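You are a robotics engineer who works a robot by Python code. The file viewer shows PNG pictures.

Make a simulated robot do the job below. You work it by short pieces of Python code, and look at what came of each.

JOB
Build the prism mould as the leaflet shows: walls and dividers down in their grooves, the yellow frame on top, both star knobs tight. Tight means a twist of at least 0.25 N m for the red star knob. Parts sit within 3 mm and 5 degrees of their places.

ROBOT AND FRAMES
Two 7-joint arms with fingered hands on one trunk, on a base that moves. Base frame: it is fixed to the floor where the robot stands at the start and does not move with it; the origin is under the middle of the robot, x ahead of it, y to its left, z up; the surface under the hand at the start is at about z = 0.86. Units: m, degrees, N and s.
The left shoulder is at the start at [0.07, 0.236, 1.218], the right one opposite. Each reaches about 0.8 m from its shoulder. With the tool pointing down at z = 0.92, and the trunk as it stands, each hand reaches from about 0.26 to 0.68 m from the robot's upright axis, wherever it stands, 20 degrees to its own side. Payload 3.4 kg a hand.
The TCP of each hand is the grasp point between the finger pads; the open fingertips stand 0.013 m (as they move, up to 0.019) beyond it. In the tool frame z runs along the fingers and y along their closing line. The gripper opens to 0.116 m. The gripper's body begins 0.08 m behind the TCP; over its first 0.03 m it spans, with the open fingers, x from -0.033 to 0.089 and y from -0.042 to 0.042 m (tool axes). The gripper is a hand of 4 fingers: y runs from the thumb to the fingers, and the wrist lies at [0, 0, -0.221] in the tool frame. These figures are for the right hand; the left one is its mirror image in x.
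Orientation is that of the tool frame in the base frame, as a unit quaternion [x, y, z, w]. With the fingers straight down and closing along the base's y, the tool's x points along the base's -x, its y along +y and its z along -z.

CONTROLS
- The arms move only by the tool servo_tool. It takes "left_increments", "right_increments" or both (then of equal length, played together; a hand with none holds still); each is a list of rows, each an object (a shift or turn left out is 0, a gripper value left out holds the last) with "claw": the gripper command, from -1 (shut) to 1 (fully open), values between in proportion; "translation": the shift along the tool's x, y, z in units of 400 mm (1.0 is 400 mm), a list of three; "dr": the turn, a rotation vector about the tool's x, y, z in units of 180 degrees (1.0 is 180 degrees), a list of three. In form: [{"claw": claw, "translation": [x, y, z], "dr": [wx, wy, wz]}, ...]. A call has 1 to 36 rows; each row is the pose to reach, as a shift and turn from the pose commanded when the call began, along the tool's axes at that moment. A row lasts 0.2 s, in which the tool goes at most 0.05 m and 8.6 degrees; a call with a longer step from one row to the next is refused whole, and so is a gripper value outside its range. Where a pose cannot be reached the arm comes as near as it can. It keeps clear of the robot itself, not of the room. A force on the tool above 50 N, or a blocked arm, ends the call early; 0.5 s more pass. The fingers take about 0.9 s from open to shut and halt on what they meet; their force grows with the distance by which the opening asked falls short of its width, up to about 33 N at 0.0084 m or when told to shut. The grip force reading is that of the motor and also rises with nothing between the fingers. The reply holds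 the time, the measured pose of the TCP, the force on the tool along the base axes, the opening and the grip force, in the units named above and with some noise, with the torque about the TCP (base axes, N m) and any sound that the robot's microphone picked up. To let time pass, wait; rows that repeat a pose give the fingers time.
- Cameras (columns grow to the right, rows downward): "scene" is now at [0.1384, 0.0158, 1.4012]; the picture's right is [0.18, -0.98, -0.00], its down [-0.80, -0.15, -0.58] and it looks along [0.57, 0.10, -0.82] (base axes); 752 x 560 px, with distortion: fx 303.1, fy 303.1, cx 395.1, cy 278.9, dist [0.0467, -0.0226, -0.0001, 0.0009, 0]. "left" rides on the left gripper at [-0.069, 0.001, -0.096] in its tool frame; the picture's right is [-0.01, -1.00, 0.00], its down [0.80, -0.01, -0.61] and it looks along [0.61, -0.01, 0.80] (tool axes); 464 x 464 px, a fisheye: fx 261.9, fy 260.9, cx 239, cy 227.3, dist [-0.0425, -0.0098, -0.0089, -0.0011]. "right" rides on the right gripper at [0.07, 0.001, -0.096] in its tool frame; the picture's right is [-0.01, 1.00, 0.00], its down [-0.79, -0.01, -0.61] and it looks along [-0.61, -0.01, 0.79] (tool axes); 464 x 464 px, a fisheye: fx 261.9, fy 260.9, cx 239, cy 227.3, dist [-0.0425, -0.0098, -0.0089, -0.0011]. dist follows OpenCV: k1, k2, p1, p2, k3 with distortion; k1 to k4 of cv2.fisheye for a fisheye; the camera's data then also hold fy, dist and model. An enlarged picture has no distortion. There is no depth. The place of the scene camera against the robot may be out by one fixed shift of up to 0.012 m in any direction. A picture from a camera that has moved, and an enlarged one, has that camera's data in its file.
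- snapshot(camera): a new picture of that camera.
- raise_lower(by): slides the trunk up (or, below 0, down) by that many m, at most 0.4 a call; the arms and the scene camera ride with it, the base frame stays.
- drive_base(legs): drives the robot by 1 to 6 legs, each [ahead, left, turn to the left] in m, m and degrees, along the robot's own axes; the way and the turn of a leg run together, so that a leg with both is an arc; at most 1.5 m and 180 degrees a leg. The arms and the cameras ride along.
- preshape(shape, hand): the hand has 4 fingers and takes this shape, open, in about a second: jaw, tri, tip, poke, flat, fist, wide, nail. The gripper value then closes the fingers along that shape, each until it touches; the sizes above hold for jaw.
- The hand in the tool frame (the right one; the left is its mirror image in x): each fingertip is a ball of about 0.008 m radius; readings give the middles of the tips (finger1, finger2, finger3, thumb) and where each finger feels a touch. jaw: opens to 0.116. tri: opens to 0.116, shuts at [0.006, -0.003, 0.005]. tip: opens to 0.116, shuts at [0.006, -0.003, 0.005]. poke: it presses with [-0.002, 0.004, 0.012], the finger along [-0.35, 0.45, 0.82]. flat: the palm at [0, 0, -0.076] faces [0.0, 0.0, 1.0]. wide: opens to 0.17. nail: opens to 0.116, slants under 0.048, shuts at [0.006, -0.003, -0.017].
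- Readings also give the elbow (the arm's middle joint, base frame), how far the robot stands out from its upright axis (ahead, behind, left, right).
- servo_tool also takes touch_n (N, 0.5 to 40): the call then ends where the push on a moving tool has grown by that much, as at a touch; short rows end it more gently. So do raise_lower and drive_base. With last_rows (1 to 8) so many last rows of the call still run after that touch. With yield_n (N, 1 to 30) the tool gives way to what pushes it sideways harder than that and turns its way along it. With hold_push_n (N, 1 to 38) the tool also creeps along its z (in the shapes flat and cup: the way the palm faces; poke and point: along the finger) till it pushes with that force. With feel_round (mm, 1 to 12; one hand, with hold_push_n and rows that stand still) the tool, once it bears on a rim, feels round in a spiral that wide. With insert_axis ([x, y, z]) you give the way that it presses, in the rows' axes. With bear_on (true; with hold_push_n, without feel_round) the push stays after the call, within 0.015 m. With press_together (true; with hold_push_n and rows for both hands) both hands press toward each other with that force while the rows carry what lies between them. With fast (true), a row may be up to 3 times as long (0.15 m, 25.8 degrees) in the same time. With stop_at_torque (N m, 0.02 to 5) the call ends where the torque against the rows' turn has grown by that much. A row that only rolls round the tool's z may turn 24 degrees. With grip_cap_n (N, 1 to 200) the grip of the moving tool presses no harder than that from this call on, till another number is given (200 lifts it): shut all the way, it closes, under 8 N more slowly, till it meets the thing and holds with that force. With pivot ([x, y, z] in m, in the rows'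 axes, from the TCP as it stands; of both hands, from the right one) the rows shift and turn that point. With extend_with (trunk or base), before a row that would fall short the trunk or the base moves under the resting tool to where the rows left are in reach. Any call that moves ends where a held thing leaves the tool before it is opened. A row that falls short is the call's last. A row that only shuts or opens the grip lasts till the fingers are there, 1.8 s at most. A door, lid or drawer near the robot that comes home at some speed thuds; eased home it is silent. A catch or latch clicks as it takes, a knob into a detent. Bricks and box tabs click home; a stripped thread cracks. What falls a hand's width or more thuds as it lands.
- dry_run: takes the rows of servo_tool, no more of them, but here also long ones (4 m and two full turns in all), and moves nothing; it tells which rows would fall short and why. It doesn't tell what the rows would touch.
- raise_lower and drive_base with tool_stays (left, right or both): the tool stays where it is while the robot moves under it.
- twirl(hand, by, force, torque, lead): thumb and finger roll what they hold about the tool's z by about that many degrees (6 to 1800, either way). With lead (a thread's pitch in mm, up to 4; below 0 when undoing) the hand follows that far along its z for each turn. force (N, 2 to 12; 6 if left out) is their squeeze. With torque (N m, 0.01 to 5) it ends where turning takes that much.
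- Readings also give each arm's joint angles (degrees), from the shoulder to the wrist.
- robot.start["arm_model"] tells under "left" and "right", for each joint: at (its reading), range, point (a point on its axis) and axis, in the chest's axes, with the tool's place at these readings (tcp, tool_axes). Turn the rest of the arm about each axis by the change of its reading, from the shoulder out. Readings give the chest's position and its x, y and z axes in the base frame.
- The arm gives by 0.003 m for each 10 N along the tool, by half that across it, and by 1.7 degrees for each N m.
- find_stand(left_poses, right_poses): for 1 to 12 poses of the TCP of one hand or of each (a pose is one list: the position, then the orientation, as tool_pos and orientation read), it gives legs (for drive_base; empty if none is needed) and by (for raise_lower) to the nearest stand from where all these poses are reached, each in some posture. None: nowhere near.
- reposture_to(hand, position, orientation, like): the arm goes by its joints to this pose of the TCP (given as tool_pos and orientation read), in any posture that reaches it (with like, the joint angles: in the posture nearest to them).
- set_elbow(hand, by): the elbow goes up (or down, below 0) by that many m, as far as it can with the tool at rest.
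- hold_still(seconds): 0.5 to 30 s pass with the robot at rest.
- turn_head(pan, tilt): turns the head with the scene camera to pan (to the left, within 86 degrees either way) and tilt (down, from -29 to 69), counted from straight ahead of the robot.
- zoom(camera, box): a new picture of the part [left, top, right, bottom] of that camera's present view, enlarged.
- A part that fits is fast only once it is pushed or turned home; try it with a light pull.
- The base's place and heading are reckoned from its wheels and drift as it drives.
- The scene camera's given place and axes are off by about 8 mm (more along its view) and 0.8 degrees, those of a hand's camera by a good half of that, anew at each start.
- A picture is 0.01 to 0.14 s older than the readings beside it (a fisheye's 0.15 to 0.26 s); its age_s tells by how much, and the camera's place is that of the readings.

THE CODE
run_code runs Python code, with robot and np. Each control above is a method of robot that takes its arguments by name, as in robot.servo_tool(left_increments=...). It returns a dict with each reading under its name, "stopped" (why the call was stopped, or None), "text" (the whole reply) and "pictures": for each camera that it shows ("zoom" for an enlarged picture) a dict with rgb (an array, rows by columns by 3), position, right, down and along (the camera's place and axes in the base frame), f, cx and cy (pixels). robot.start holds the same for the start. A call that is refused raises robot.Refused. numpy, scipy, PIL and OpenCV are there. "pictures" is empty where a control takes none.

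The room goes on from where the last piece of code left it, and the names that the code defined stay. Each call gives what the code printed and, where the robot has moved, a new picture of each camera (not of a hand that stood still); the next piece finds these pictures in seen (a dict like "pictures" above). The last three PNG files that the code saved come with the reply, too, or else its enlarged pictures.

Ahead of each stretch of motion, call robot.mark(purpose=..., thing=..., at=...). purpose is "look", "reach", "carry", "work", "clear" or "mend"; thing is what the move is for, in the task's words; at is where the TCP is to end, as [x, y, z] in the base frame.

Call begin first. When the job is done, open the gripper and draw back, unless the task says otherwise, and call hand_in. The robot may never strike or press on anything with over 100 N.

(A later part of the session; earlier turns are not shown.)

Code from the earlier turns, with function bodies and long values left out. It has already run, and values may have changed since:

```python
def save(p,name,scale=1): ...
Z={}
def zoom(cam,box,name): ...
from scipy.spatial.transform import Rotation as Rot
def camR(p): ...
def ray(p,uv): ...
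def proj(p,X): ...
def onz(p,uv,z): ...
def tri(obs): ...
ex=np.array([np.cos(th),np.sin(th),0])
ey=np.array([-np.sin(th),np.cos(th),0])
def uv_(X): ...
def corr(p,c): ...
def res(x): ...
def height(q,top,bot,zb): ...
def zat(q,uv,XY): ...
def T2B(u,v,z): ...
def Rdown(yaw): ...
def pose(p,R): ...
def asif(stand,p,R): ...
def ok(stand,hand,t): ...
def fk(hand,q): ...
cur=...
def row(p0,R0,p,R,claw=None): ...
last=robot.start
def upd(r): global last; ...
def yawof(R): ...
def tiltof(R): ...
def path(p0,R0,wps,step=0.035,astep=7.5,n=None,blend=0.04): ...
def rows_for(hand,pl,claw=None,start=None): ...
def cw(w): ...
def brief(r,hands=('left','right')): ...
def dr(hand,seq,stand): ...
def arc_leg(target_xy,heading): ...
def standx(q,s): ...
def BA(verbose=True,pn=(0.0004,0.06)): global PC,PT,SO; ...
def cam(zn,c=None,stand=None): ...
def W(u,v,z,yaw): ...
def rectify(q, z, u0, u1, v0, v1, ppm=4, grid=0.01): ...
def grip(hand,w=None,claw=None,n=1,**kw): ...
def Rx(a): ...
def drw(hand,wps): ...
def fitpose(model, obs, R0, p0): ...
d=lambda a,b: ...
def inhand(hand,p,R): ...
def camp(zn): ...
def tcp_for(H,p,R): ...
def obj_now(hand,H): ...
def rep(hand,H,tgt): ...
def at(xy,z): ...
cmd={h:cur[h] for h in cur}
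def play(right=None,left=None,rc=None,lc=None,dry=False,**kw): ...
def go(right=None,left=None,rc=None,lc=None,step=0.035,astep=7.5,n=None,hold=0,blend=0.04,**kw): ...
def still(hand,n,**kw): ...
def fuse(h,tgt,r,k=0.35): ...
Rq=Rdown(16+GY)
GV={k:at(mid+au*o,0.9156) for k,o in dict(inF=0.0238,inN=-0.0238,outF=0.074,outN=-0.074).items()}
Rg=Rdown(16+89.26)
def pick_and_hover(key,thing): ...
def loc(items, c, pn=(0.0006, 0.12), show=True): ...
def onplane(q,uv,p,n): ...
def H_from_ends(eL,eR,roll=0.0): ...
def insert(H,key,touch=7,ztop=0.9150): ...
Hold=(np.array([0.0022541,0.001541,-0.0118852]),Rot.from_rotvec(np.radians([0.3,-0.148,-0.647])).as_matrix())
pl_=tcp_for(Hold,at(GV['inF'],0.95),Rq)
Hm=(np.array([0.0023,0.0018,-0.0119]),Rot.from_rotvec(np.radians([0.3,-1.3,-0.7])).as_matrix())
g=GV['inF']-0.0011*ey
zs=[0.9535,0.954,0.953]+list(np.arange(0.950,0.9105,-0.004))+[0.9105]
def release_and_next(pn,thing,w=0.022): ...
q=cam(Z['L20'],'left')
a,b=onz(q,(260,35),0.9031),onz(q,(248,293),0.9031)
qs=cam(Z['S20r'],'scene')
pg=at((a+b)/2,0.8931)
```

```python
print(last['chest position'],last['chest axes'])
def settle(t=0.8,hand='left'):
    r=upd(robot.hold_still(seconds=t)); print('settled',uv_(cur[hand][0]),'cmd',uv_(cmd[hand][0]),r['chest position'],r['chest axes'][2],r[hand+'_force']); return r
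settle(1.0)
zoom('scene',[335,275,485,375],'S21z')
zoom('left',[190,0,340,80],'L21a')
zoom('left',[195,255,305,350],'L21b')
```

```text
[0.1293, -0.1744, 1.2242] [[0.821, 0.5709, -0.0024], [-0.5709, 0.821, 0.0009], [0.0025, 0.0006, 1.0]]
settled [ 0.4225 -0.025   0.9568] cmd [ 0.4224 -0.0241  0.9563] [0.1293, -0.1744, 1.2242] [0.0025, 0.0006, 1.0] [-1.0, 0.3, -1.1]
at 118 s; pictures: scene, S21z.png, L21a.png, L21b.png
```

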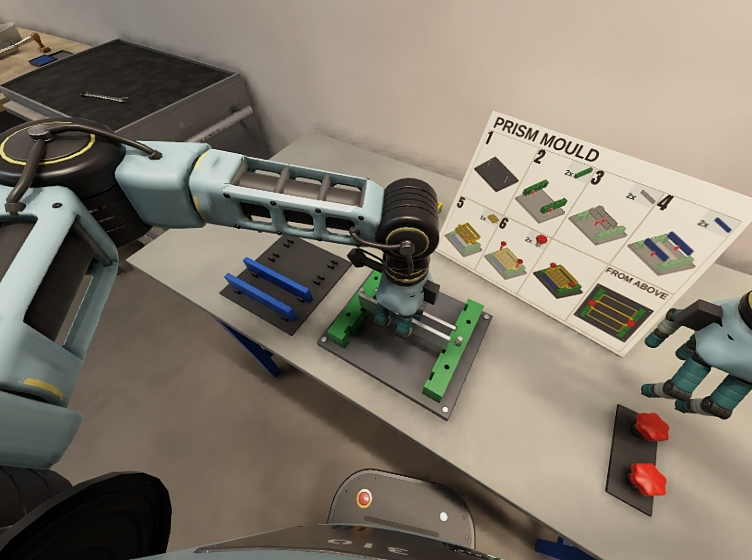

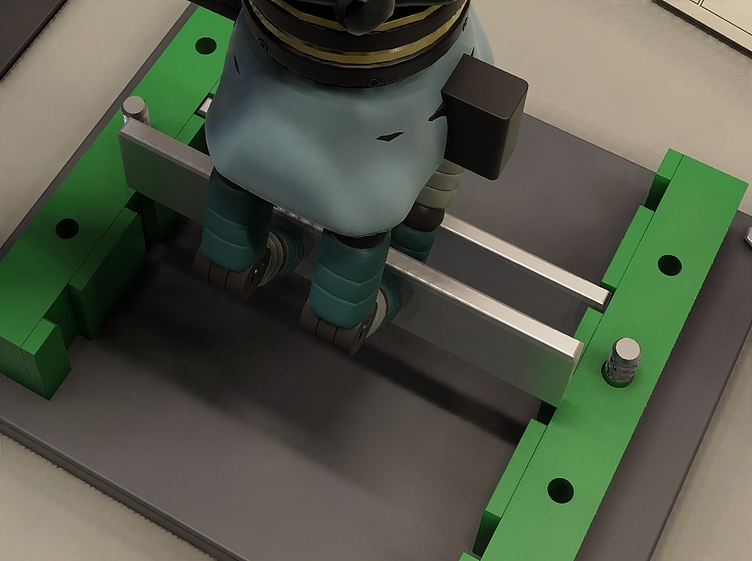

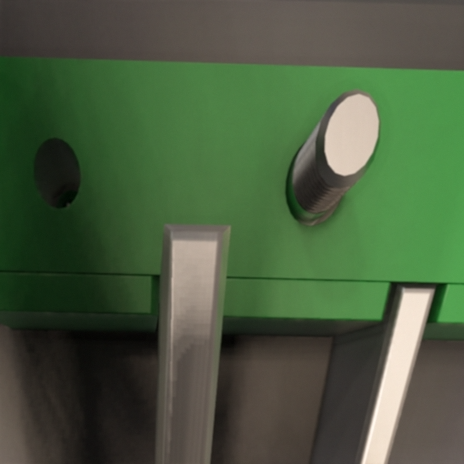

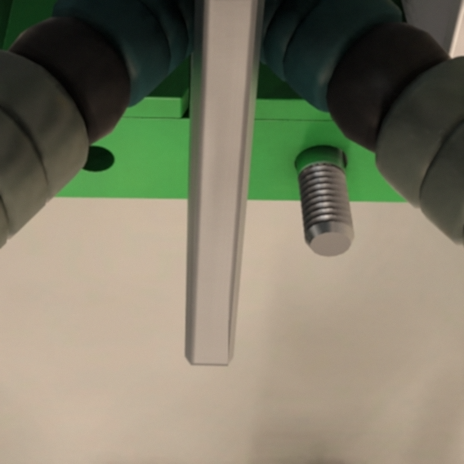

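```python
qS,=loc([('S21z',dict(lF=(205,46),lN=(67,228),sL=(134,103),sR=(627,349),rF=(670,265),rN=(560,490),rfG=(669,149),rfK=(748,182),lnG=(36,356)))],'scene')
qa,qb=loc([('L21a',dict(lN=(57,173),sL=(352,134))),('L21b',dict(rN=(97,158),sR=(329,244)))],'left')
eL,rl=tri([(qa,(194,240)),(qS,(129,126))]); eR,rr=tri([(qb,(210,364)),(qS,(575,349))])
print(uv_(eL),rl,uv_(eR),rr,np.linalg.norm(eL-eR))
print('groove backs',uv_(onz(qa,(158,275),0.9156)),uv_(onz(qb,(188,118),0.9156)))
H4=H_from_ends(eL,eR,0.0)
def insert2(H,key,touch=7,ztop=0.9150,dv=-0.0003):
    g=GV[key]+dv*ey
    z0=obj_now('left',H)[0][2]; z1=0.9156+0.040+0.003
    pl=[tcp_for(H,at(g,z),Rq) for z in np.linspace(z0,z1,5)[1:]]; pl.append(pl[-1])
    r=play(left=pl); rep('left',H,g)
    if r['stopped'] is not None: return r
    cmd['left']=(at(cur['left'][0],cur['left'][0][2]),cmd['left'][1])
    zs=[z1-0.001,z1-0.003]+list(np.arange(z1-0.006,ztop-0.004,-0.004))+[ztop-0.004]
    r=play(left=[tcp_for(H,at(g,z),Rq) for z in zs],touch_n=touch); rep('left',H,g); return r
if max(rl.max(),rr.max())<1.2: r=insert2(H4,'inN')
```

```text
loc scene [ 0.03  0.03 -0.01] [ 0.3 -0.1  0.8] res 2.5
 loc left [-0.02 -0.21 -0.08] [-1.4 -0.3 -0.3] res 1.9
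[0.4227 0.0582 0.9674] [0.4207 0.4207] [ 0.4204 -0.1085  0.9672] [0.1813 0.1813] 0.16665984936625958
groove backs [0.4192 0.0627 0.9156] [ 0.4169 -0.1081  0.9156]
H [  0.1229   0.9222 -10.4863] [0.1278 0.1506]
t=118.8 stopped=None
 left: uvz=[ 0.4222 -0.0241  0.9471] yaw=89.37 tilt=[-0.14  0.18] F=[-0.5, -0.8, -1.2] T=[0.01, 0.0, 0.01] w=0.0074 gf=32.9 q=[91.8, 30.3, -101.5, 113.0, -92.8, 79.8, 63.4]
 left_touch: [[-0.0189, 0.0039, 0.0037], [0.0187, 0.004, 0.0039], [0.0191, -0.0035, 0.0026], [-0.0193, -0.0033, 0.0038]] | left joints allow a turn about the tool's z of: [230.0, -110.0]
   left meas-cmd mm [-1.3 -1.  -1. ] deg [-0.14 -0.05 -0.12]
  obj [ 0.4213 -0.0243  0.9576] err mm [-1.2822 -0.973 ] yaw 89.22 tilt [-0.14  0.06]
t=122.3 stopped=stopped in row 14 (left hand): the force on the tool changed by as much as was asked; the commanded pose now lies on the row's line, as far along as the tool got
 left: uvz=[ 0.4231 -0.0222  0.9034] yaw=89.37 tilt=[-0.23  0.12] F=[-1.8, -2.2, -0.6] T=[-0.04, 0.03, 0.0] w=0.0074 gf=33.4 q=[87.3, 29.2, -104.7, 110.3, -97.8, 75.9, 63.0]
 left_touch: [[-0.0186, 0.0043, 0.0031], [0.0188, 0.0043, 0.0048], [0.019, -0.0051, 0.0031], [-0.0187, -0.0041, 0.0028]] | left joints allow a turn about the tool's z of: [230.0, -110.0] | stopped in row 14 (left hand): the force on the tool changed by as much as was asked; the commanded pose now lies on the row's line, as far along as the tool got
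  obj [ 0.4222 -0.0223  0.9139] err mm [-0.3981  0.9755] yaw 89.22 tilt [-0.23 -0.01]
at 122 s; pictures: scene, left
```

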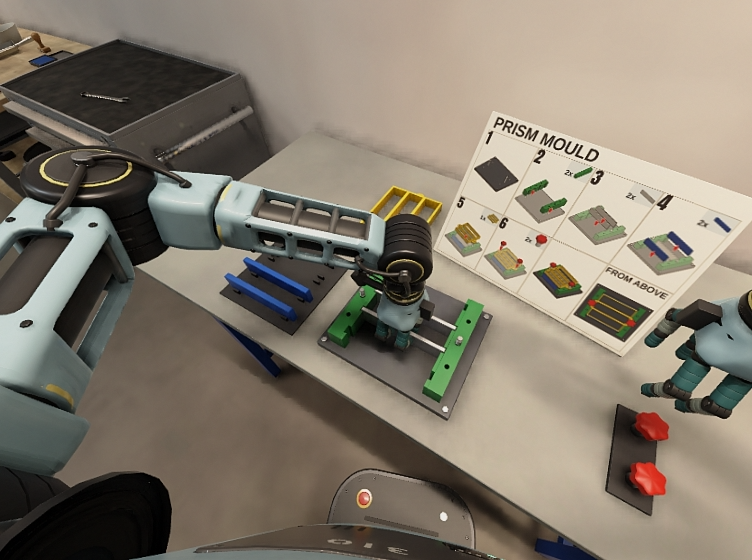

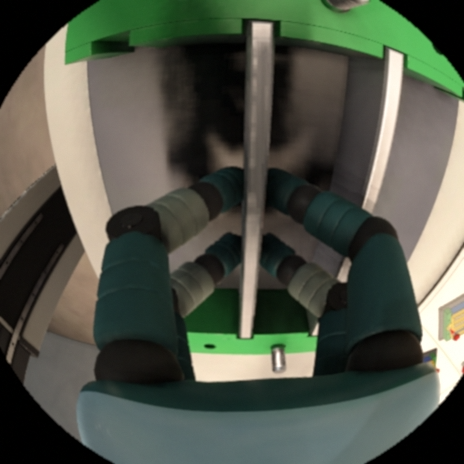

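```python
def release_and_next(pn,thing,w=0.019,w2=0.027):
    robot.mark(purpose='clear',thing='the placed plate',at=list(map(float,at(cur['left'][0],0.965))))
    r=grip('left',w=w); cmd['left']=cur['left']; p0,R0=cmd['left']
    robot.mark(purpose='reach',thing=thing,at=list(map(float,at(pn,0.893))))
    pl=path(p0,R0,[(at(p0,0.97),R0),(at(pn,0.97),Rg),(at(pn,0.932),Rg)],0.03,7.5,blend=0.025); pl.append(pl[-1])
    return play(left=pl,lc=[None]*4+[cw(w2)]*(len(pl)-4))
r=release_and_next(T2B(0.4120,0.2668,0),'first blue wall')
```

```text
t=123.6 stopped=None
 left: uvz=[ 0.4252 -0.023   0.9048] yaw=89.37 tilt=[-0.14  0.18] F=[0.6, -0.6, -0.2] T=[-0.04, 0.0, -0.02] w=0.0186 gf=0.1 q=[87.3, 28.9, -104.8, 110.1, -98.0, 75.9, 63.1]
 left joints allow a turn about the tool's z of: [230.0, -110.0]
 tips [[-0.0185, 0.0162, 0.0044], [0.0193, 0.017, 0.0042], [0.0192, -0.0148, 0.0042], [-0.0182, -0.0164, 0.0038]]
t=128.1 stopped=None
 left: uvz=[0.4131 0.2685 0.9302] yaw=88.86 tilt=[0.02 0.16] F=[0.9, 0.0, -0.4] T=[-0.01, -0.03, 0.03] w=0.028 gf=0.0 q=[91.6, 65.9, -104.2, 99.1, -91.5, 77.3, 13.4]
 left joints allow a turn about the tool's z of: [180.0, -150.0]
   left meas-cmd mm [ 1.1  1.7 -1.8] deg [ 0.02 -0.16  0.4 ]
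at 128 s; pictures: scene, left
```

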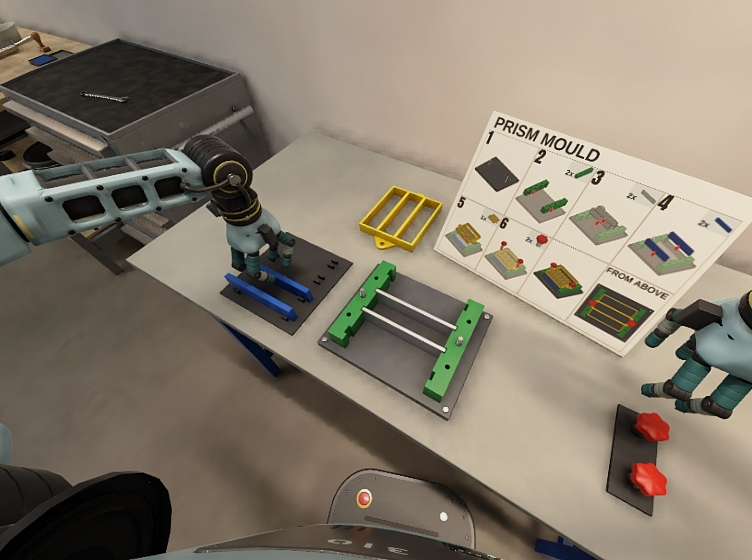

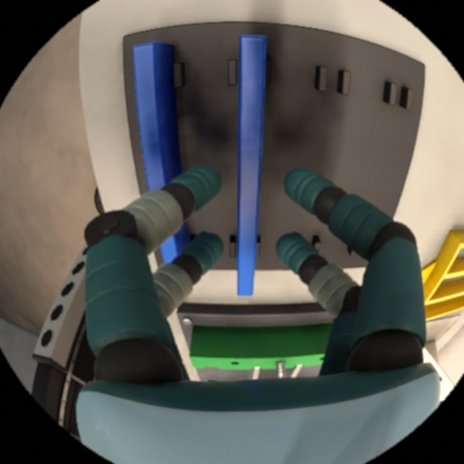

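```python
Z['L22']=seen['left']; q=cam(Z['L22'],'left')
a,b=onz(q,(253,35),0.9028),onz(q,(245,295),0.9028); print(uv_(a),uv_(b),uv_((a+b)/2),np.linalg.norm(a-b))
zoom('scene',[325,270,485,390],'S22z')
pg=at((a+b)/2,0.8928)
if np.linalg.norm((pg-T2B(0.412,0.2668,0))[:2])<0.0025:
    r=go(left=[(pg,Rg)],step=0.012,touch_n=5)
    if r['stopped'] is None: r=pick_and_hover('outF','first blue wall to the far outer grooves')
```

```text
[0.4139 0.3513 0.9028] [0.4109 0.1813 0.9028] [0.4124 0.2663 0.9028] 0.17002851493325055
t=130.2 stopped=None
 left: uvz=[0.4124 0.2669 0.892 ] yaw=88.86 tilt=[0. 0.] F=[-0.1, -0.2, -0.1] T=[0.0, 0.0, -0.03] w=0.028 gf=0.0 q=[87.2, 64.2, -105.5, 97.0, -93.7, 72.2, 13.6]
 left joints allow a turn about the tool's z of: [180.0, -150.0]
   left meas-cmd mm [ 0.   0.6 -0.8] deg [-0.  -0.   0.4]
t=132.0 stopped=None
 left: uvz=[0.4121 0.266  0.8901] yaw=88.95 tilt=[0. 0.] F=[-1.0, -0.5, -0.4] T=[-0.03, -0.01, 0.03] w=0.0095 gf=32.8 q=[87.1, 64.2, -105.5, 97.0, -93.6, 72.2, 13.7]
 left_touch: [[-0.019, 0.0061, 0.0038], [0.0188, 0.0072, 0.0044], [0.0195, -0.0048, 0.0032], [-0.0183, -0.0057, 0.0029]] | left joints allow a turn about the tool's z of: [180.0, -150.0]
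 tips [[-0.0193, 0.0111, 0.0042], [0.0184, 0.0111, 0.0035], [0.0188, -0.0099, 0.0045], [-0.0186, -0.0097, 0.0035]]
t=136.4 stopped=None
 left: uvz=[ 0.5204 -0.0253  0.956 ] yaw=88.86 tilt=[0.02 0.16] F=[-0.1, -1.7, -2.0] T=[0.01, 0.0, 0.01] w=0.0095 gf=33.5 q=[90.9, 17.8, -98.7, 86.2, -88.8, 81.6, 48.4]
 left_touch: [[-0.0192, 0.0054, 0.0032], [0.0185, 0.0061, 0.0041], [0.0191, -0.0057, 0.0039], [-0.0186, -0.006, 0.0031]] | left joints allow a turn about the tool's z of: [220.0, -120.0]
   left meas-cmd mm [-0.  -0.8  0. ] deg [ 0.02 -0.16  0.24]
at 136 s; pictures: scene, left, S22z.png
```

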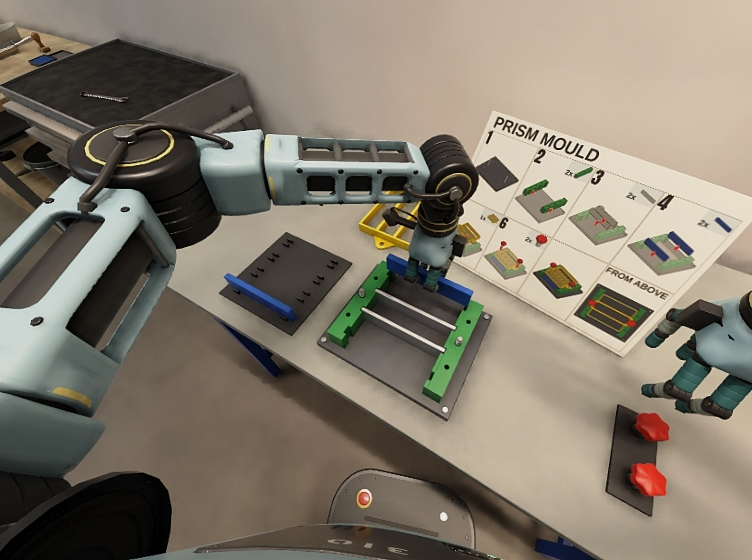

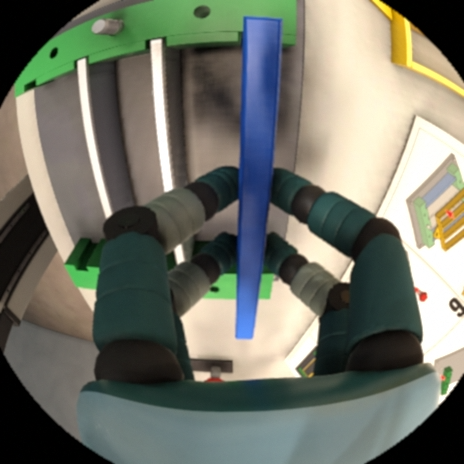

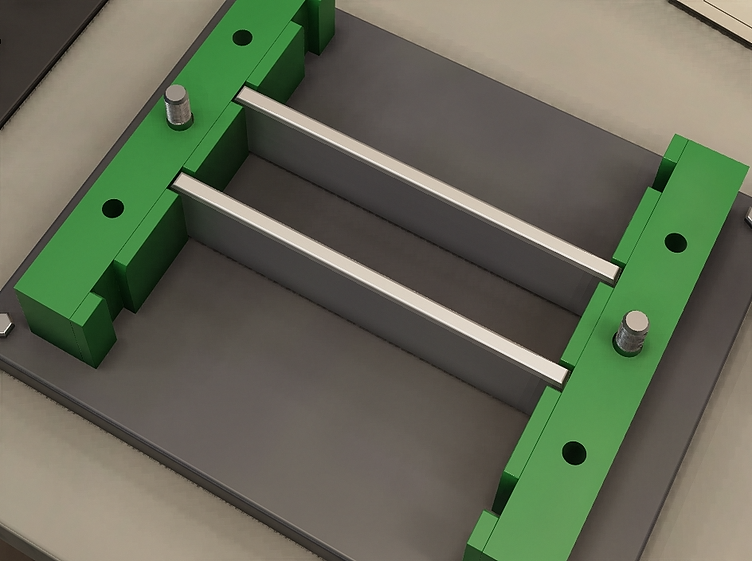

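```python
zoom('scene',[350,245,500,355],'S23z')
zoom('left',[170,0,320,80],'L23a')
zoom('left',[195,255,305,350],'L23b')
```

```text
at 136 s; pictures: S23z.png, L23a.png, L23b.png
```

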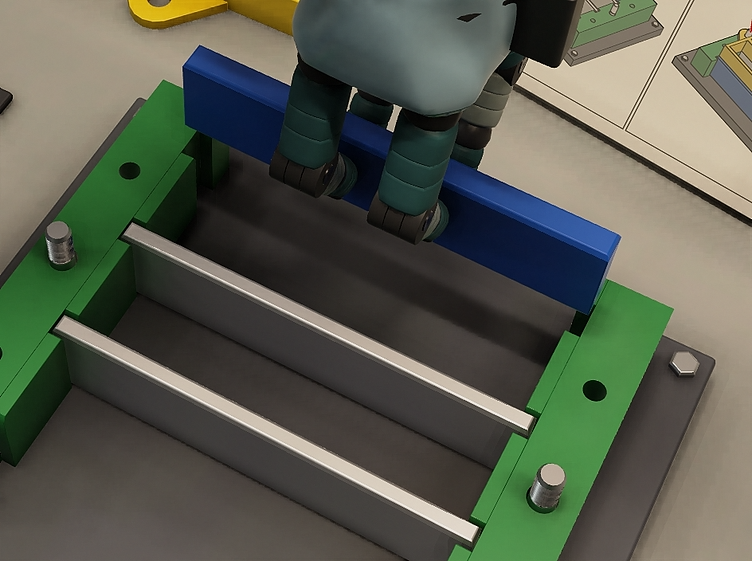

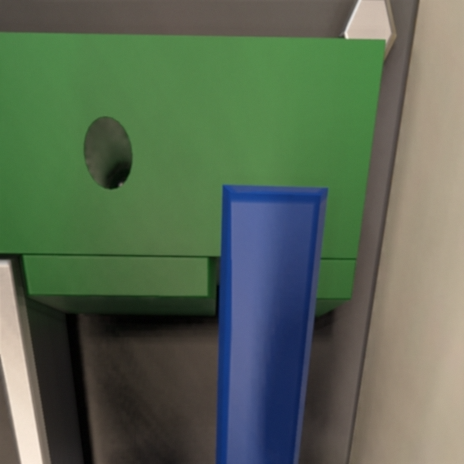

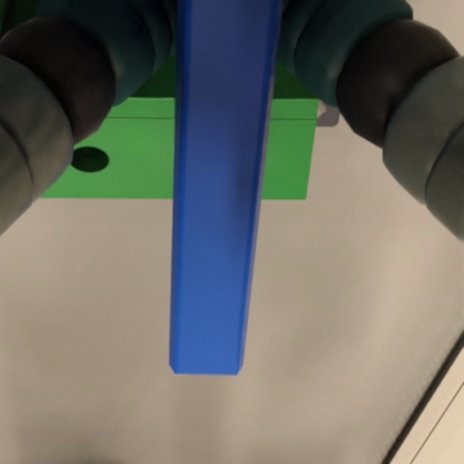

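```python
qS,=loc([('S23z',dict(lF=(129,170),sL=(57,230),sR=(552,474),rF=(594,390),rfK=(673,308),lfK=(165,79),bFR=(684,362)))],'scene')
qa,qb=loc([('L23a',dict(lF=(108,152),lfK=(385,39),lfG=(352,298))),('L23b',dict(rF=(89,159),rfK=(306,199),rfG=(318,99)))],'left')
eL,rl=tri([(qa,(272,202)),(qS,(195,56))]); eR,rr=tri([(qb,(206,374)),(qS,(610,245))])
print(uv_(eL),rl,uv_(eR),rr,np.linalg.norm(eL-eR))
print('groove backs',uv_(onz(qa,(214,257),0.9156)),uv_(onz(qb,(176,118),0.9156)),uv_(GV['outF']))
print('bottoms',uv_(onplane(qS,(184,124),eL-0.0058*ex,ex)),uv_(onplane(qS,(591,314),eR-0.0058*ex,ex)))
H5=H_from_ends(eL,eR,0.0)
if max(rl.max(),rr.max())<1.2 and abs(np.linalg.norm(eL-eR)-0.1665)<0.0015: r=insert2(H5,'outF',dv=0.0)
```

```text
loc scene [0.02 0.02 0.01] [ 0.1 -0.2  0.1] res 1.8
 loc left [ 0.01 -0.2   0.03] [-1.8 -0.6  0.1] res 1.4
[0.5212 0.0576 0.969 ] [0.0128 0.0128] [ 0.5161 -0.1086  0.9697] [0.4283 0.4283] 0.16632349160056498
groove backs [0.5147 0.0604 0.9156] [ 0.5111 -0.1102  0.9156] [ 0.5204 -0.0245  0.9156]
bottoms [0.5154 0.06   0.9325] [ 0.5103 -0.1111  0.9336]
H [  0.2033   1.7376 -13.346 ] [0.4158 0.6192]
t=137.6 stopped=None
 left: uvz=[ 0.5232 -0.0256  0.9463] yaw=89.78 tilt=[-0.16  0.02] F=[-0.1, -0.5, -3.3] T=[0.0, -0.01, 0.0] w=0.0096 gf=32.8 q=[89.8, 17.3, -99.3, 85.0, -89.4, 80.8, 48.7]
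 left_touch: [[-0.019, 0.0064, 0.0042], [0.0193, 0.0061, 0.0041], [0.0191, -0.0059, 0.0034], [-0.0196, -0.0054, 0.0024]] | left joints allow a turn about the tool's z of: [220.0, -120.0]
   left meas-cmd mm [ 1.1 -1.4  1. ] deg [-0.16  0.39 -0.06]
  obj [ 0.5215 -0.0258  0.9597] err mm [ 1.1272 -1.2897] yaw 89.16 tilt [-0.16 -0.39]
t=139.4 stopped=stopped in row 6 (left hand): the force on the tool changed by as much as was asked; the commanded pose now lies on the row's line, as far along as the tool got
 left: uvz=[ 0.5204 -0.0228  0.9376] yaw=89.69 tilt=[0.09 1.21] F=[1.7, -0.6, 0.6] T=[0.32, 0.08, -0.04] w=0.0103 gf=33.2 q=[89.4, 17.1, -100.2, 85.1, -90.6, 80.4, 49.1]
 left_touch: [[-0.0193, 0.0057, 0.0037], [0.0192, 0.0059, 0.0038], [0.0185, -0.0054, 0.0033], [-0.0191, -0.0067, 0.0031]] | left joints allow a turn about the tool's z of: [220.0, -120.0] | stopped in row 6 (left hand): the force on the tool changed by as much as was asked; the commanded pose now lies on the row's line, as far along as the tool got
  obj [ 0.5186 -0.0233  0.9509] err mm [-1.7727  1.2267] yaw 89.07 tilt [0.09 0.8 ]
at 139 s; pictures: scene, left
```

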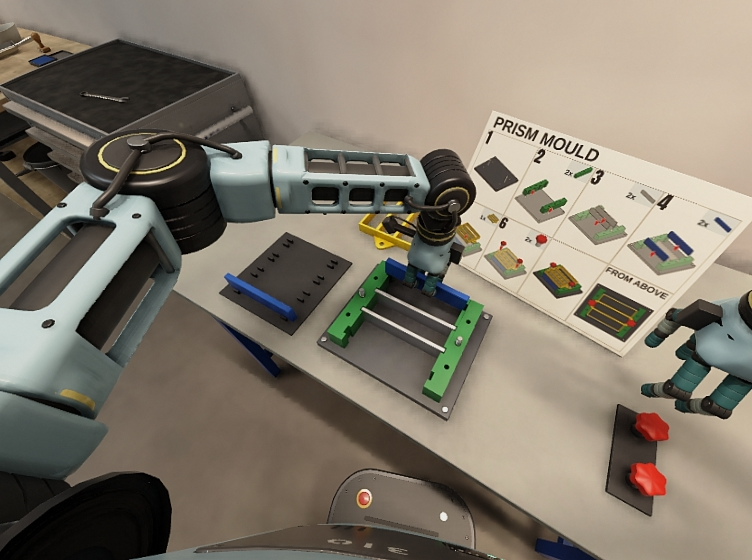

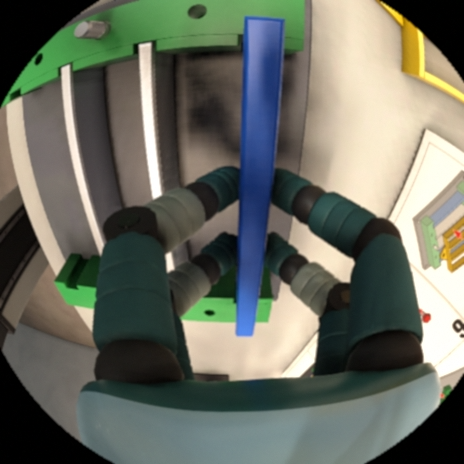

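```python
pl_=tcp_for(H5,at(GV['outF'],0.95),Rq); cmd['left']=(at(pl_[0],cur['left'][0][2]),pl_[1]); print(uv_(cmd['left'][0]),uv_(cur['left'][0]))
Hm=(H5[0],Rot.from_rotvec(np.radians([0.0,-0.3,0.62])).as_matrix())
g=GV['outF']-0.0018*ey+0.0009*ex
zs=[0.9535,0.9545,0.9535]+list(np.arange(0.951,0.9105,-0.004))+[0.9105]
r=play(left=[tcp_for(Hm,at(g,z),Rq) for z in zs],touch_n=7); rep('left',Hm,GV['outF'])
```

```text
[ 0.5221 -0.0242  0.9376] [ 0.5204 -0.0228  0.9376]
t=143.0 stopped=stopped in row 15 (left hand): the force on the tool changed by as much as was asked; the commanded pose now lies on the row's line, as far along as the tool got
 left: uvz=[ 0.5224 -0.0242  0.9014] yaw=89.53 tilt=[-0.02 -0.16] F=[-0.9, -0.2, -0.3] T=[0.0, 0.0, -0.05] w=0.0103 gf=32.8 q=[85.5, 16.5, -101.6, 83.0, -92.7, 76.4, 47.9]
 left_touch: [[-0.0187, 0.0053, 0.0045], [0.0184, 0.0049, 0.0038], [0.0189, -0.0061, 0.0037], [-0.0188, -0.0059, 0.003]] | left joints allow a turn about the tool's z of: [220.0, -120.0] | stopped in row 15 (left hand): the force on the tool changed by as much as was asked; the commanded pose now lies on the row's line, as far along as the tool got
  obj [ 0.5206 -0.0244  0.9147] err mm [0.244  0.1488] yaw 88.91 tilt [-0.02  0.14]
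at 143 s; pictures: scene, left
```

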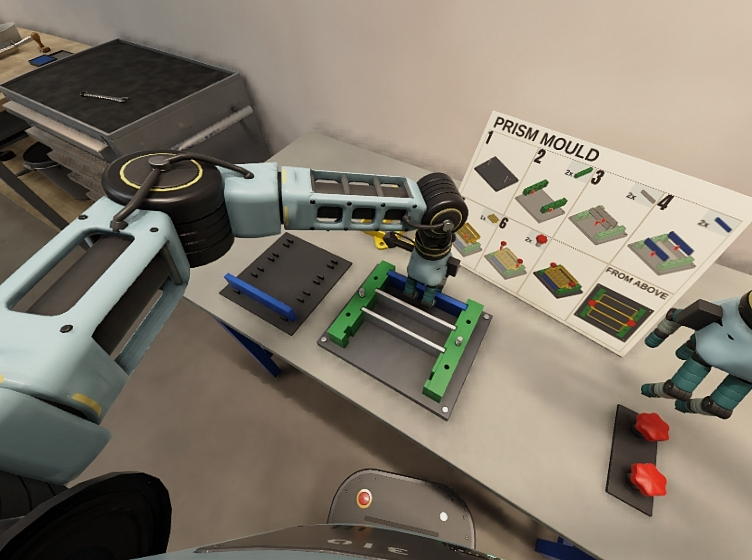

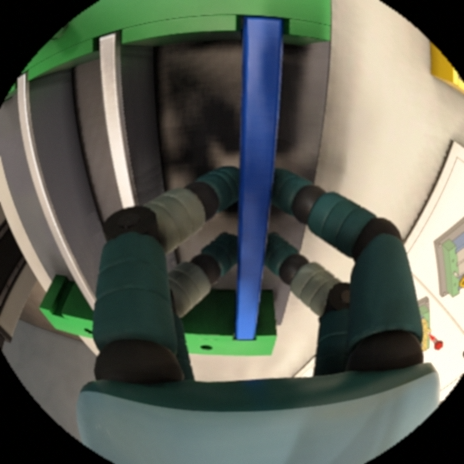

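```python
r=release_and_next(T2B(0.3622,0.2670,0),'second blue wall',w=0.025,w2=0.030)
```

```text
t=144.0 stopped=None
 left: uvz=[ 0.5222 -0.0246  0.9014] yaw=89.53 tilt=[ 0.14 -0.18] F=[0.5, -0.9, 0.5] T=[0.02, 0.01, 0.01] w=0.0263 gf=0.0 q=[85.4, 16.5, -101.6, 82.9, -92.7, 76.4, 48.0]
 left joints allow a turn about the tool's z of: [220.0, -120.0]
 tips [[-0.0188, 0.02, 0.0044], [0.0184, 0.02, 0.0044], [0.0179, -0.0214, 0.0041], [-0.0188, -0.0198, 0.0038]]
t=148.6 stopped=None
 left: uvz=[0.3599 0.2656 0.9316] yaw=89.53 tilt=[-0.02 -0.16] F=[0.3, 0.0, -0.3] T=[0.0, 0.0, -0.02] w=0.0307 gf=0.0 q=[89.5, 76.7, -101.6, 110.7, -94.3, 78.7, 15.1]
 left joints allow a turn about the tool's z of: [180.0, -150.0]
   left meas-cmd mm [-2.3 -1.4 -0.4] deg [-0.02  0.16 -0.27]
at 149 s; pictures: scene, left
```

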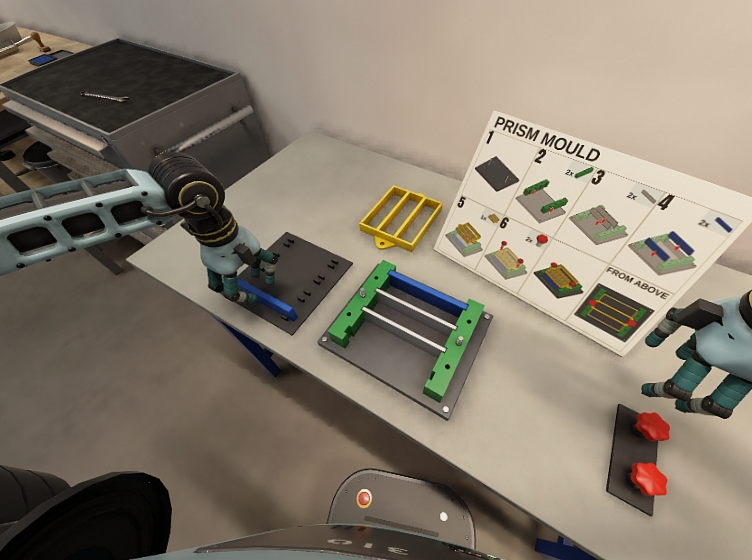

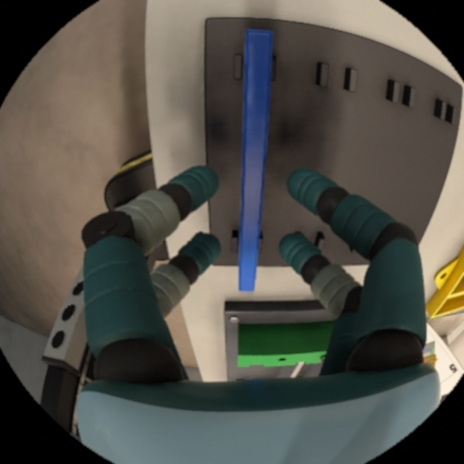

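```python
Z['L24']=seen['left']; q=cam(Z['L24'],'left')
a,b=onz(q,(259.5,30),0.9028),onz(q,(246.5,291),0.9028); print(uv_(a),uv_(b),uv_((a+b)/2),np.linalg.norm(a-b))
pg=at((a+b)/2,0.8928)
if np.linalg.norm((pg-T2B(0.3622,0.267,0))[:2])<0.003:
    r=go(left=[(pg,Rg)],step=0.012,touch_n=5)
    if r['stopped'] is None:
        r=pick_and_hover('outN','second blue wall to the near outer grooves')
        zoom('scene',[315,295,465,405],'S25z')
        zoom('left',[190,0,340,80],'L25a')
        zoom('left',[195,255,305,350],'L25b')
```

```text
[0.3623 0.351  0.9028] [0.3594 0.1818 0.9028] [0.3609 0.2664 0.9028] 0.1692256021764188
t=150.8 stopped=None
 left: uvz=[0.3612 0.2658 0.8943] yaw=89.53 tilt=[-0.09 -0.07] F=[-0.2, 0.7, 0.3] T=[0.0, -0.02, 0.02] w=0.0307 gf=0.1 q=[85.0, 74.7, -103.4, 108.3, -97.1, 73.1, 15.5]
 left joints allow a turn about the tool's z of: [180.0, -150.0]
   left meas-cmd mm [ 0.3 -0.6  1.5] deg [-0.09  0.07 -0.27]
t=152.5 stopped=None
 left: uvz=[0.3609 0.2653 0.8927] yaw=89.53 tilt=[-0.09 -0.07] F=[0.4, 0.8, 0.2] T=[0.0, 0.02, 0.01] w=0.0101 gf=33.2 q=[84.9, 74.7, -103.5, 108.2, -97.1, 73.1, 15.5]
 left_touch: [[-0.0187, 0.006, 0.0047], [0.0187, 0.0072, 0.0032], [0.0198, -0.005, 0.0037], [-0.0191, -0.0055, 0.0032]] | left joints allow a turn about the tool's z of: [180.0, -150.0]
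 tips [[-0.0188, 0.011, 0.0044], [0.0188, 0.0106, 0.0043], [0.0189, -0.0094, 0.0042], [-0.0194, -0.0105, 0.0033]]
t=157.1 stopped=None
 left: uvz=[ 0.3715 -0.0237  0.9554] yaw=89.21 tilt=[-0.09 -0.07] F=[-0.6, 0.0, -2.5] T=[0.0, -0.01, -0.02] w=0.0102 gf=33.1 q=[91.2, 36.4, -100.0, 125.7, -94.7, 81.8, 70.0]
 left_touch: [[-0.0188, 0.0064, 0.0042], [0.0197, 0.0058, 0.0042], [0.019, -0.0059, 0.0048], [-0.0194, -0.0061, 0.003]] | left joints allow a turn about the tool's z of: [240.0, -100.0]
   left meas-cmd mm [-0.9 -1.5 -0.6] deg [-0.09  0.07 -0.11]
at 157 s; pictures: scene, left, S25z.png, L25a.png, L25b.png
```

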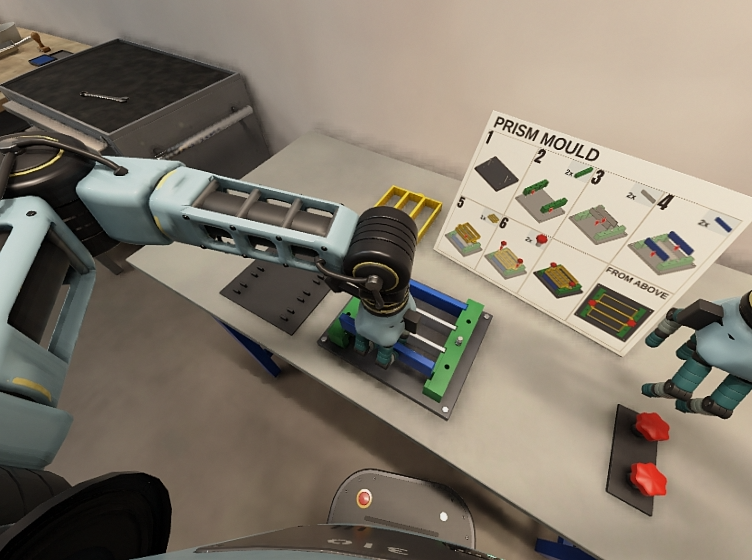

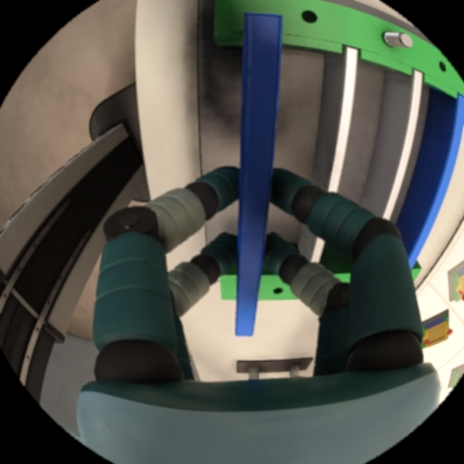

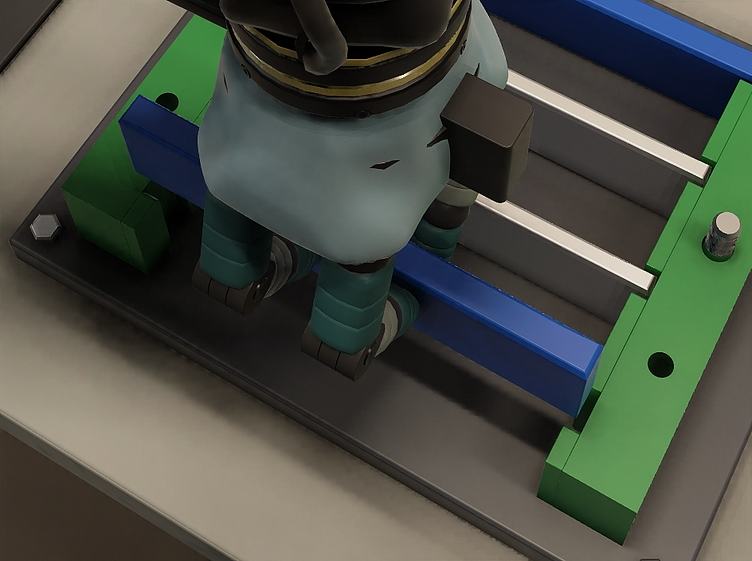

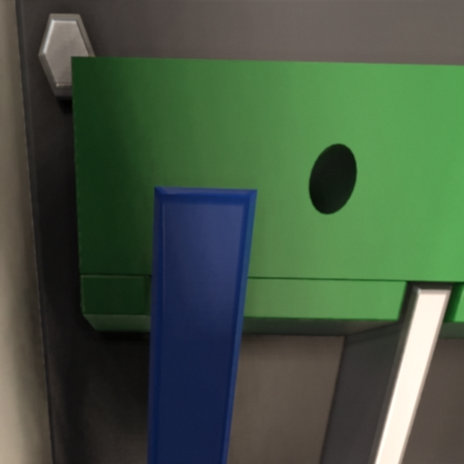

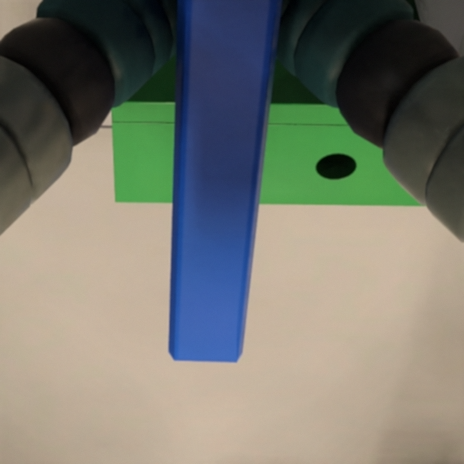

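```python
qS,=loc([('S25z',dict(sR=(727,223),rN=(661,364),rnK=(635,514),rnG=(546,463),bNL=(45,225),lnG=(135,232)))],'scene')
qa,qb=loc([('L25a',dict(lN=(333,178),lnG=(82,315))),('L25b',dict(rN=(336,166),rnK=(115,202),rnG=(112,102)))],'left')
eL,rl=tri([(qa,(204,204)),(qS,(133,110))]); eR,rr=tri([(qb,(205,361)),(qS,(588,357))])
print(uv_(eL),rl,uv_(eR),rr,np.linalg.norm(eL-eR))
gb=[onz(qa,(150,276),0.9156),onz(qb,(174,123),0.9156)]; print('groove backs',uv_(gb[0]),uv_(gb[1]),uv_((gb[0]+gb[1])/2),uv_(GV['outN']))
H6=H_from_ends(eL,eR,0.0)
def Ry(a): return Rot.from_euler('y',a,degrees=True).as_matrix()
def bp(key,H,bz,phi,dv):
    R=Rq@Ry(-phi); b=at(GV[key]+dv*0.001*ey,0.9156+bz*0.001); return tcp_for(H,b-R[:,2]*0.0395,R)
seq=[(11,0.8,0.3),(8.5,2,0.7),(6,2.5,0.9),(3,2.5,0.9),(0.8,2.5,0.6),(0.3,2.5,-0.5),(0,2.5,-1.3),(-1,2.2,-1.3),(-3,1.4,-1.3),(-5.5,0.6,-1.2),(-9,0,-0.8)]+[(z,0,-0.4) for z in range(-13,-42,-4)]+[(-44.5,0,-0.4)]
if max(rl.max(),rr.max())<1.2 and abs(np.linalg.norm(eL-eR)-0.1665)<0.0015:
    r=play(left=[bp('outN',H6,*s_) for s_ in seq],touch_n=9); rep('left',H6,GV['outN'])
```

```text
loc scene [ 0.05  0.04 -0.04] [ 0.1 -0.2  0.9] res 2.9
 loc left [ 0.21  0.11 -0.04] [-0.8 -0.1  1.1] res 6.6
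[0.3727 0.0624 0.9662] [0.3323 0.3323] [ 0.3686 -0.1026  0.9682] [0.2899 0.2899] 0.16504820132724696
groove backs [0.3672 0.063  0.9156] [ 0.3635 -0.1073  0.9156] [ 0.3653 -0.0221  0.9156] [ 0.3724 -0.0222  0.9156]
H [ -3.575    0.8951 -11.7595] [0.6209 0.6311]
t=161.9 stopped=stopped in row 20 (left hand): the force on the tool changed by as much as was asked; the commanded pose now lies on the row's line, as far along as the tool got
 left: uvz=[ 0.3734 -0.0257  0.9031] yaw=89.69 tilt=[0.09 0.64] F=[-0.4, 2.0, -0.3] T=[-0.09, -0.01, 0.02] w=0.0102 gf=32.7 q=[85.4, 33.5, -105.2, 122.0, -103.3, 77.7, 71.4]
 left_touch: [[-0.019, 0.0062, 0.0037], [0.0187, 0.0058, 0.0027], [0.0191, -0.0058, 0.0039], [-0.0186, -0.0058, 0.0027]] | left joints allow a turn about the tool's z of: [240.0, -100.0] | stopped in row 20 (left hand): the force on the tool changed by as much as was asked; the commanded pose now lies on the row's line, as far along as the tool got
  obj [ 0.3725 -0.0223  0.9149] err mm [ 0.0823 -0.069 ] yaw 89.06 tilt [0.09 0.02]
at 162 s; pictures: scene, left
```

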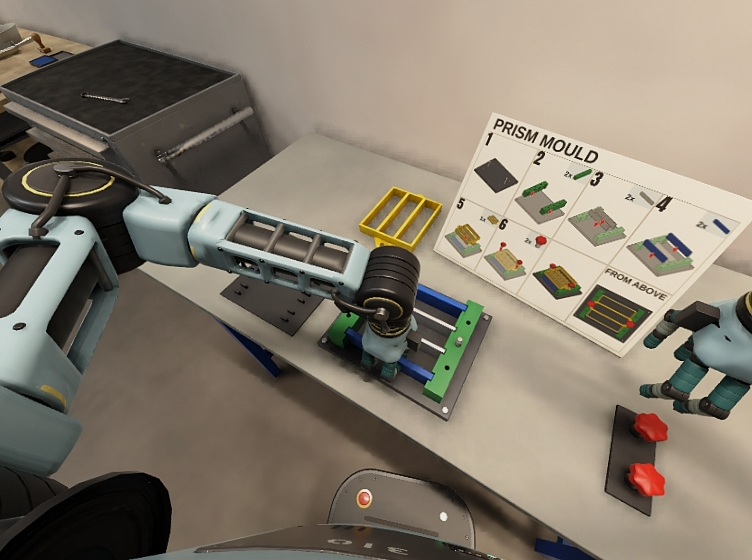

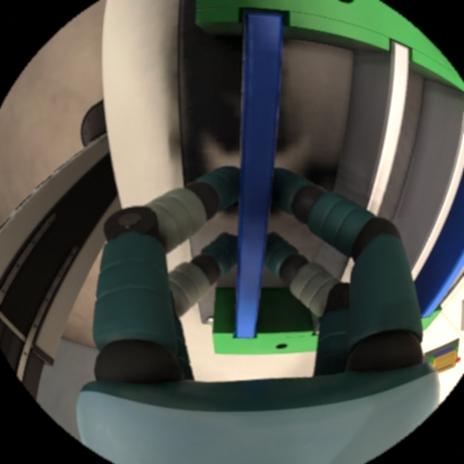

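```python
Bst=(0.10,-0.02,-8)
x,y,hd=last['robot x, y, heading']; Ra=Rot.from_euler('z',hd,degrees=True).as_matrix()
q=cam('frame','scene',0); fc=np.mean([onz(q,uv,0.8865) for uv in [(218,121),(576,97),(166,425),(574,393)]],axis=0); print('frame centre',uv_(fc))
pr,Rr=asif(Bst,at(fc,0.985),Rdown(16-0.9)); pn=Ra@pr+[x,y,0]; Rn=Ra@Rr; print(uv_(pn),yawof(Rn)-16)
robot.mark(purpose='clear',thing='second blue wall',at=list(map(float,at(cur['left'][0],0.98))))
r=grip('left',w=0.025); cmd['left']=cur['left']; p0,R0=cmd['left']
robot.mark(purpose='reach',thing='yellow frame',at=list(map(float,at(fc,0.88))))
pl=path(p0,R0,[(at(p0,0.985),R0),(pn,Rn)],0.033,7.5,blend=0.025)
lc=[None]*4+[cw(0.07)]*(len(pl)-4)
if play(left=pl,lc=lc,dry=True): r=play(left=pl,lc=lc)
zoom('scene',[305,255,505,425],'S26z')
```

```text
frame centre [0.7189 0.1328 0.8865]
[0.5575 0.2092 0.985 ] 25.70000000000001
t=162.8 stopped=None
 left: uvz=[ 0.3737 -0.0256  0.9024] yaw=89.78 tilt=[0.11 0.8 ] F=[-0.3, 0.1, 0.6] T=[-0.03, 0.02, 0.03] w=0.0265 gf=0.0 q=[85.4, 33.2, -105.3, 121.9, -103.4, 77.7, 71.6]
 left joints allow a turn about the tool's z of: [240.0, -100.0]
 tips [[-0.0193, 0.02, 0.0046], [0.0189, 0.02, 0.0042], [0.018, -0.0202, 0.0039], [-0.0183, -0.02, 0.0038]]
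every row is in reach
t=166.4 stopped=None
 left: uvz=[0.5567 0.2109 0.9837] yaw=25.84 tilt=[-0.09 -0.24] F=[-0.5, 0.1, -0.7] T=[-0.01, -0.01, 0.03] w=0.0697 gf=0.0 q=[90.0, 34.0, -94.5, 64.5, -87.9, 85.9, -52.5]
 left joints allow a turn about the tool's z of: [110.0, -220.0]
   left meas-cmd mm [-0.7  1.7 -1.3] deg [ 0.17  0.19 -0.14]
at 166 s; pictures: scene, left, S26z.png
```

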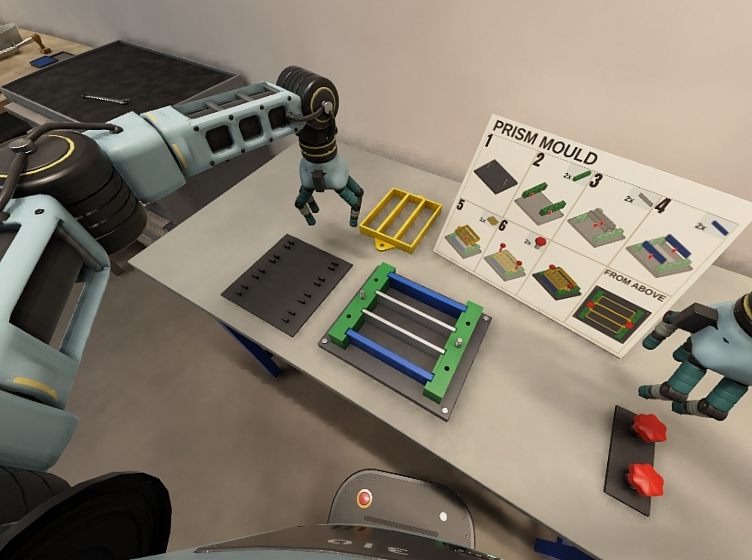

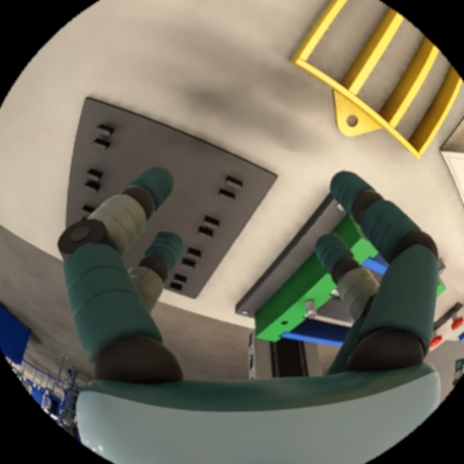

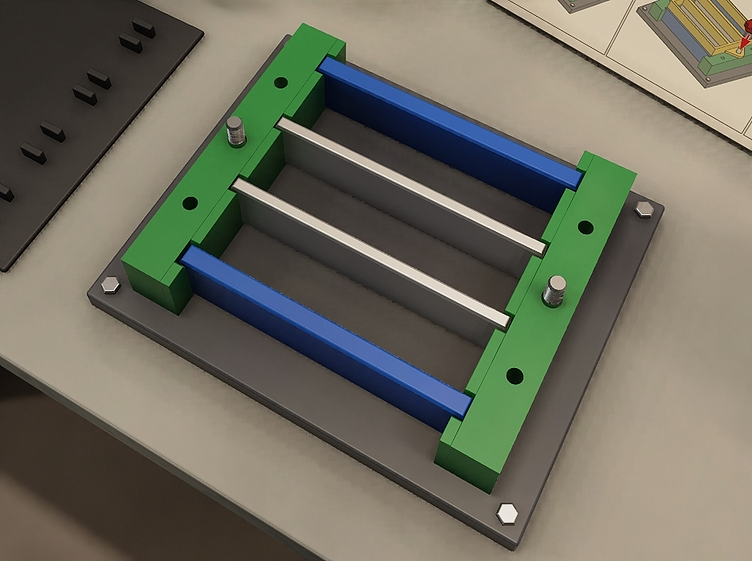

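```python
print(last['head pan, tilt'],last['robot x, y, heading'])
leg=arc_leg(T2B(Bst[0],Bst[1],0),16+Bst[2]); print(leg)
r=upd(robot.drive_base(legs=[leg])); brief(r); print(r['robot x, y, heading'],T2B(Bst[0],Bst[1],0))
cmd['left']=cur['left'];cmd['right']=cur['right']
zoom('scene',[300,290,490,450],'S27z')
zoom('scene',[250,190,380,300],'S27f')
```

```text
[10.3, 54.6] [0.1261, -0.1766, 34.6]
[0.04479012272737758, 0.18282859612032332, -26.6]
t=168.6 stopped=None
 left: uvz=[0.7173 0.1366 0.9835] yaw=-0.49 tilt=[-0.26 -0.19] F=[0.4, -0.3, 0.2] T=[0.0, 0.01, 0.02] w=0.0697 gf=0.0 q=[90.0, 34.0, -94.5, 64.7, -87.9, 85.9, -52.4]
 right: uvz=[ 0.4014 -0.3558  1.0173] yaw=64.02 tilt=[0.16 0.2 ] F=[-0.2, 0.2, 0.6] T=[0.02, -0.02, -0.02] w=0.0578 gf=0.0 q=[80.0, 85.7, -77.7, 135.0, -88.9, 91.8, 67.8]
[0.1027, 0.0087, 8.7] [0.1016 0.0083 0.    ]
at 169 s; pictures: scene, right, left, S27z.png, S27f.png
```

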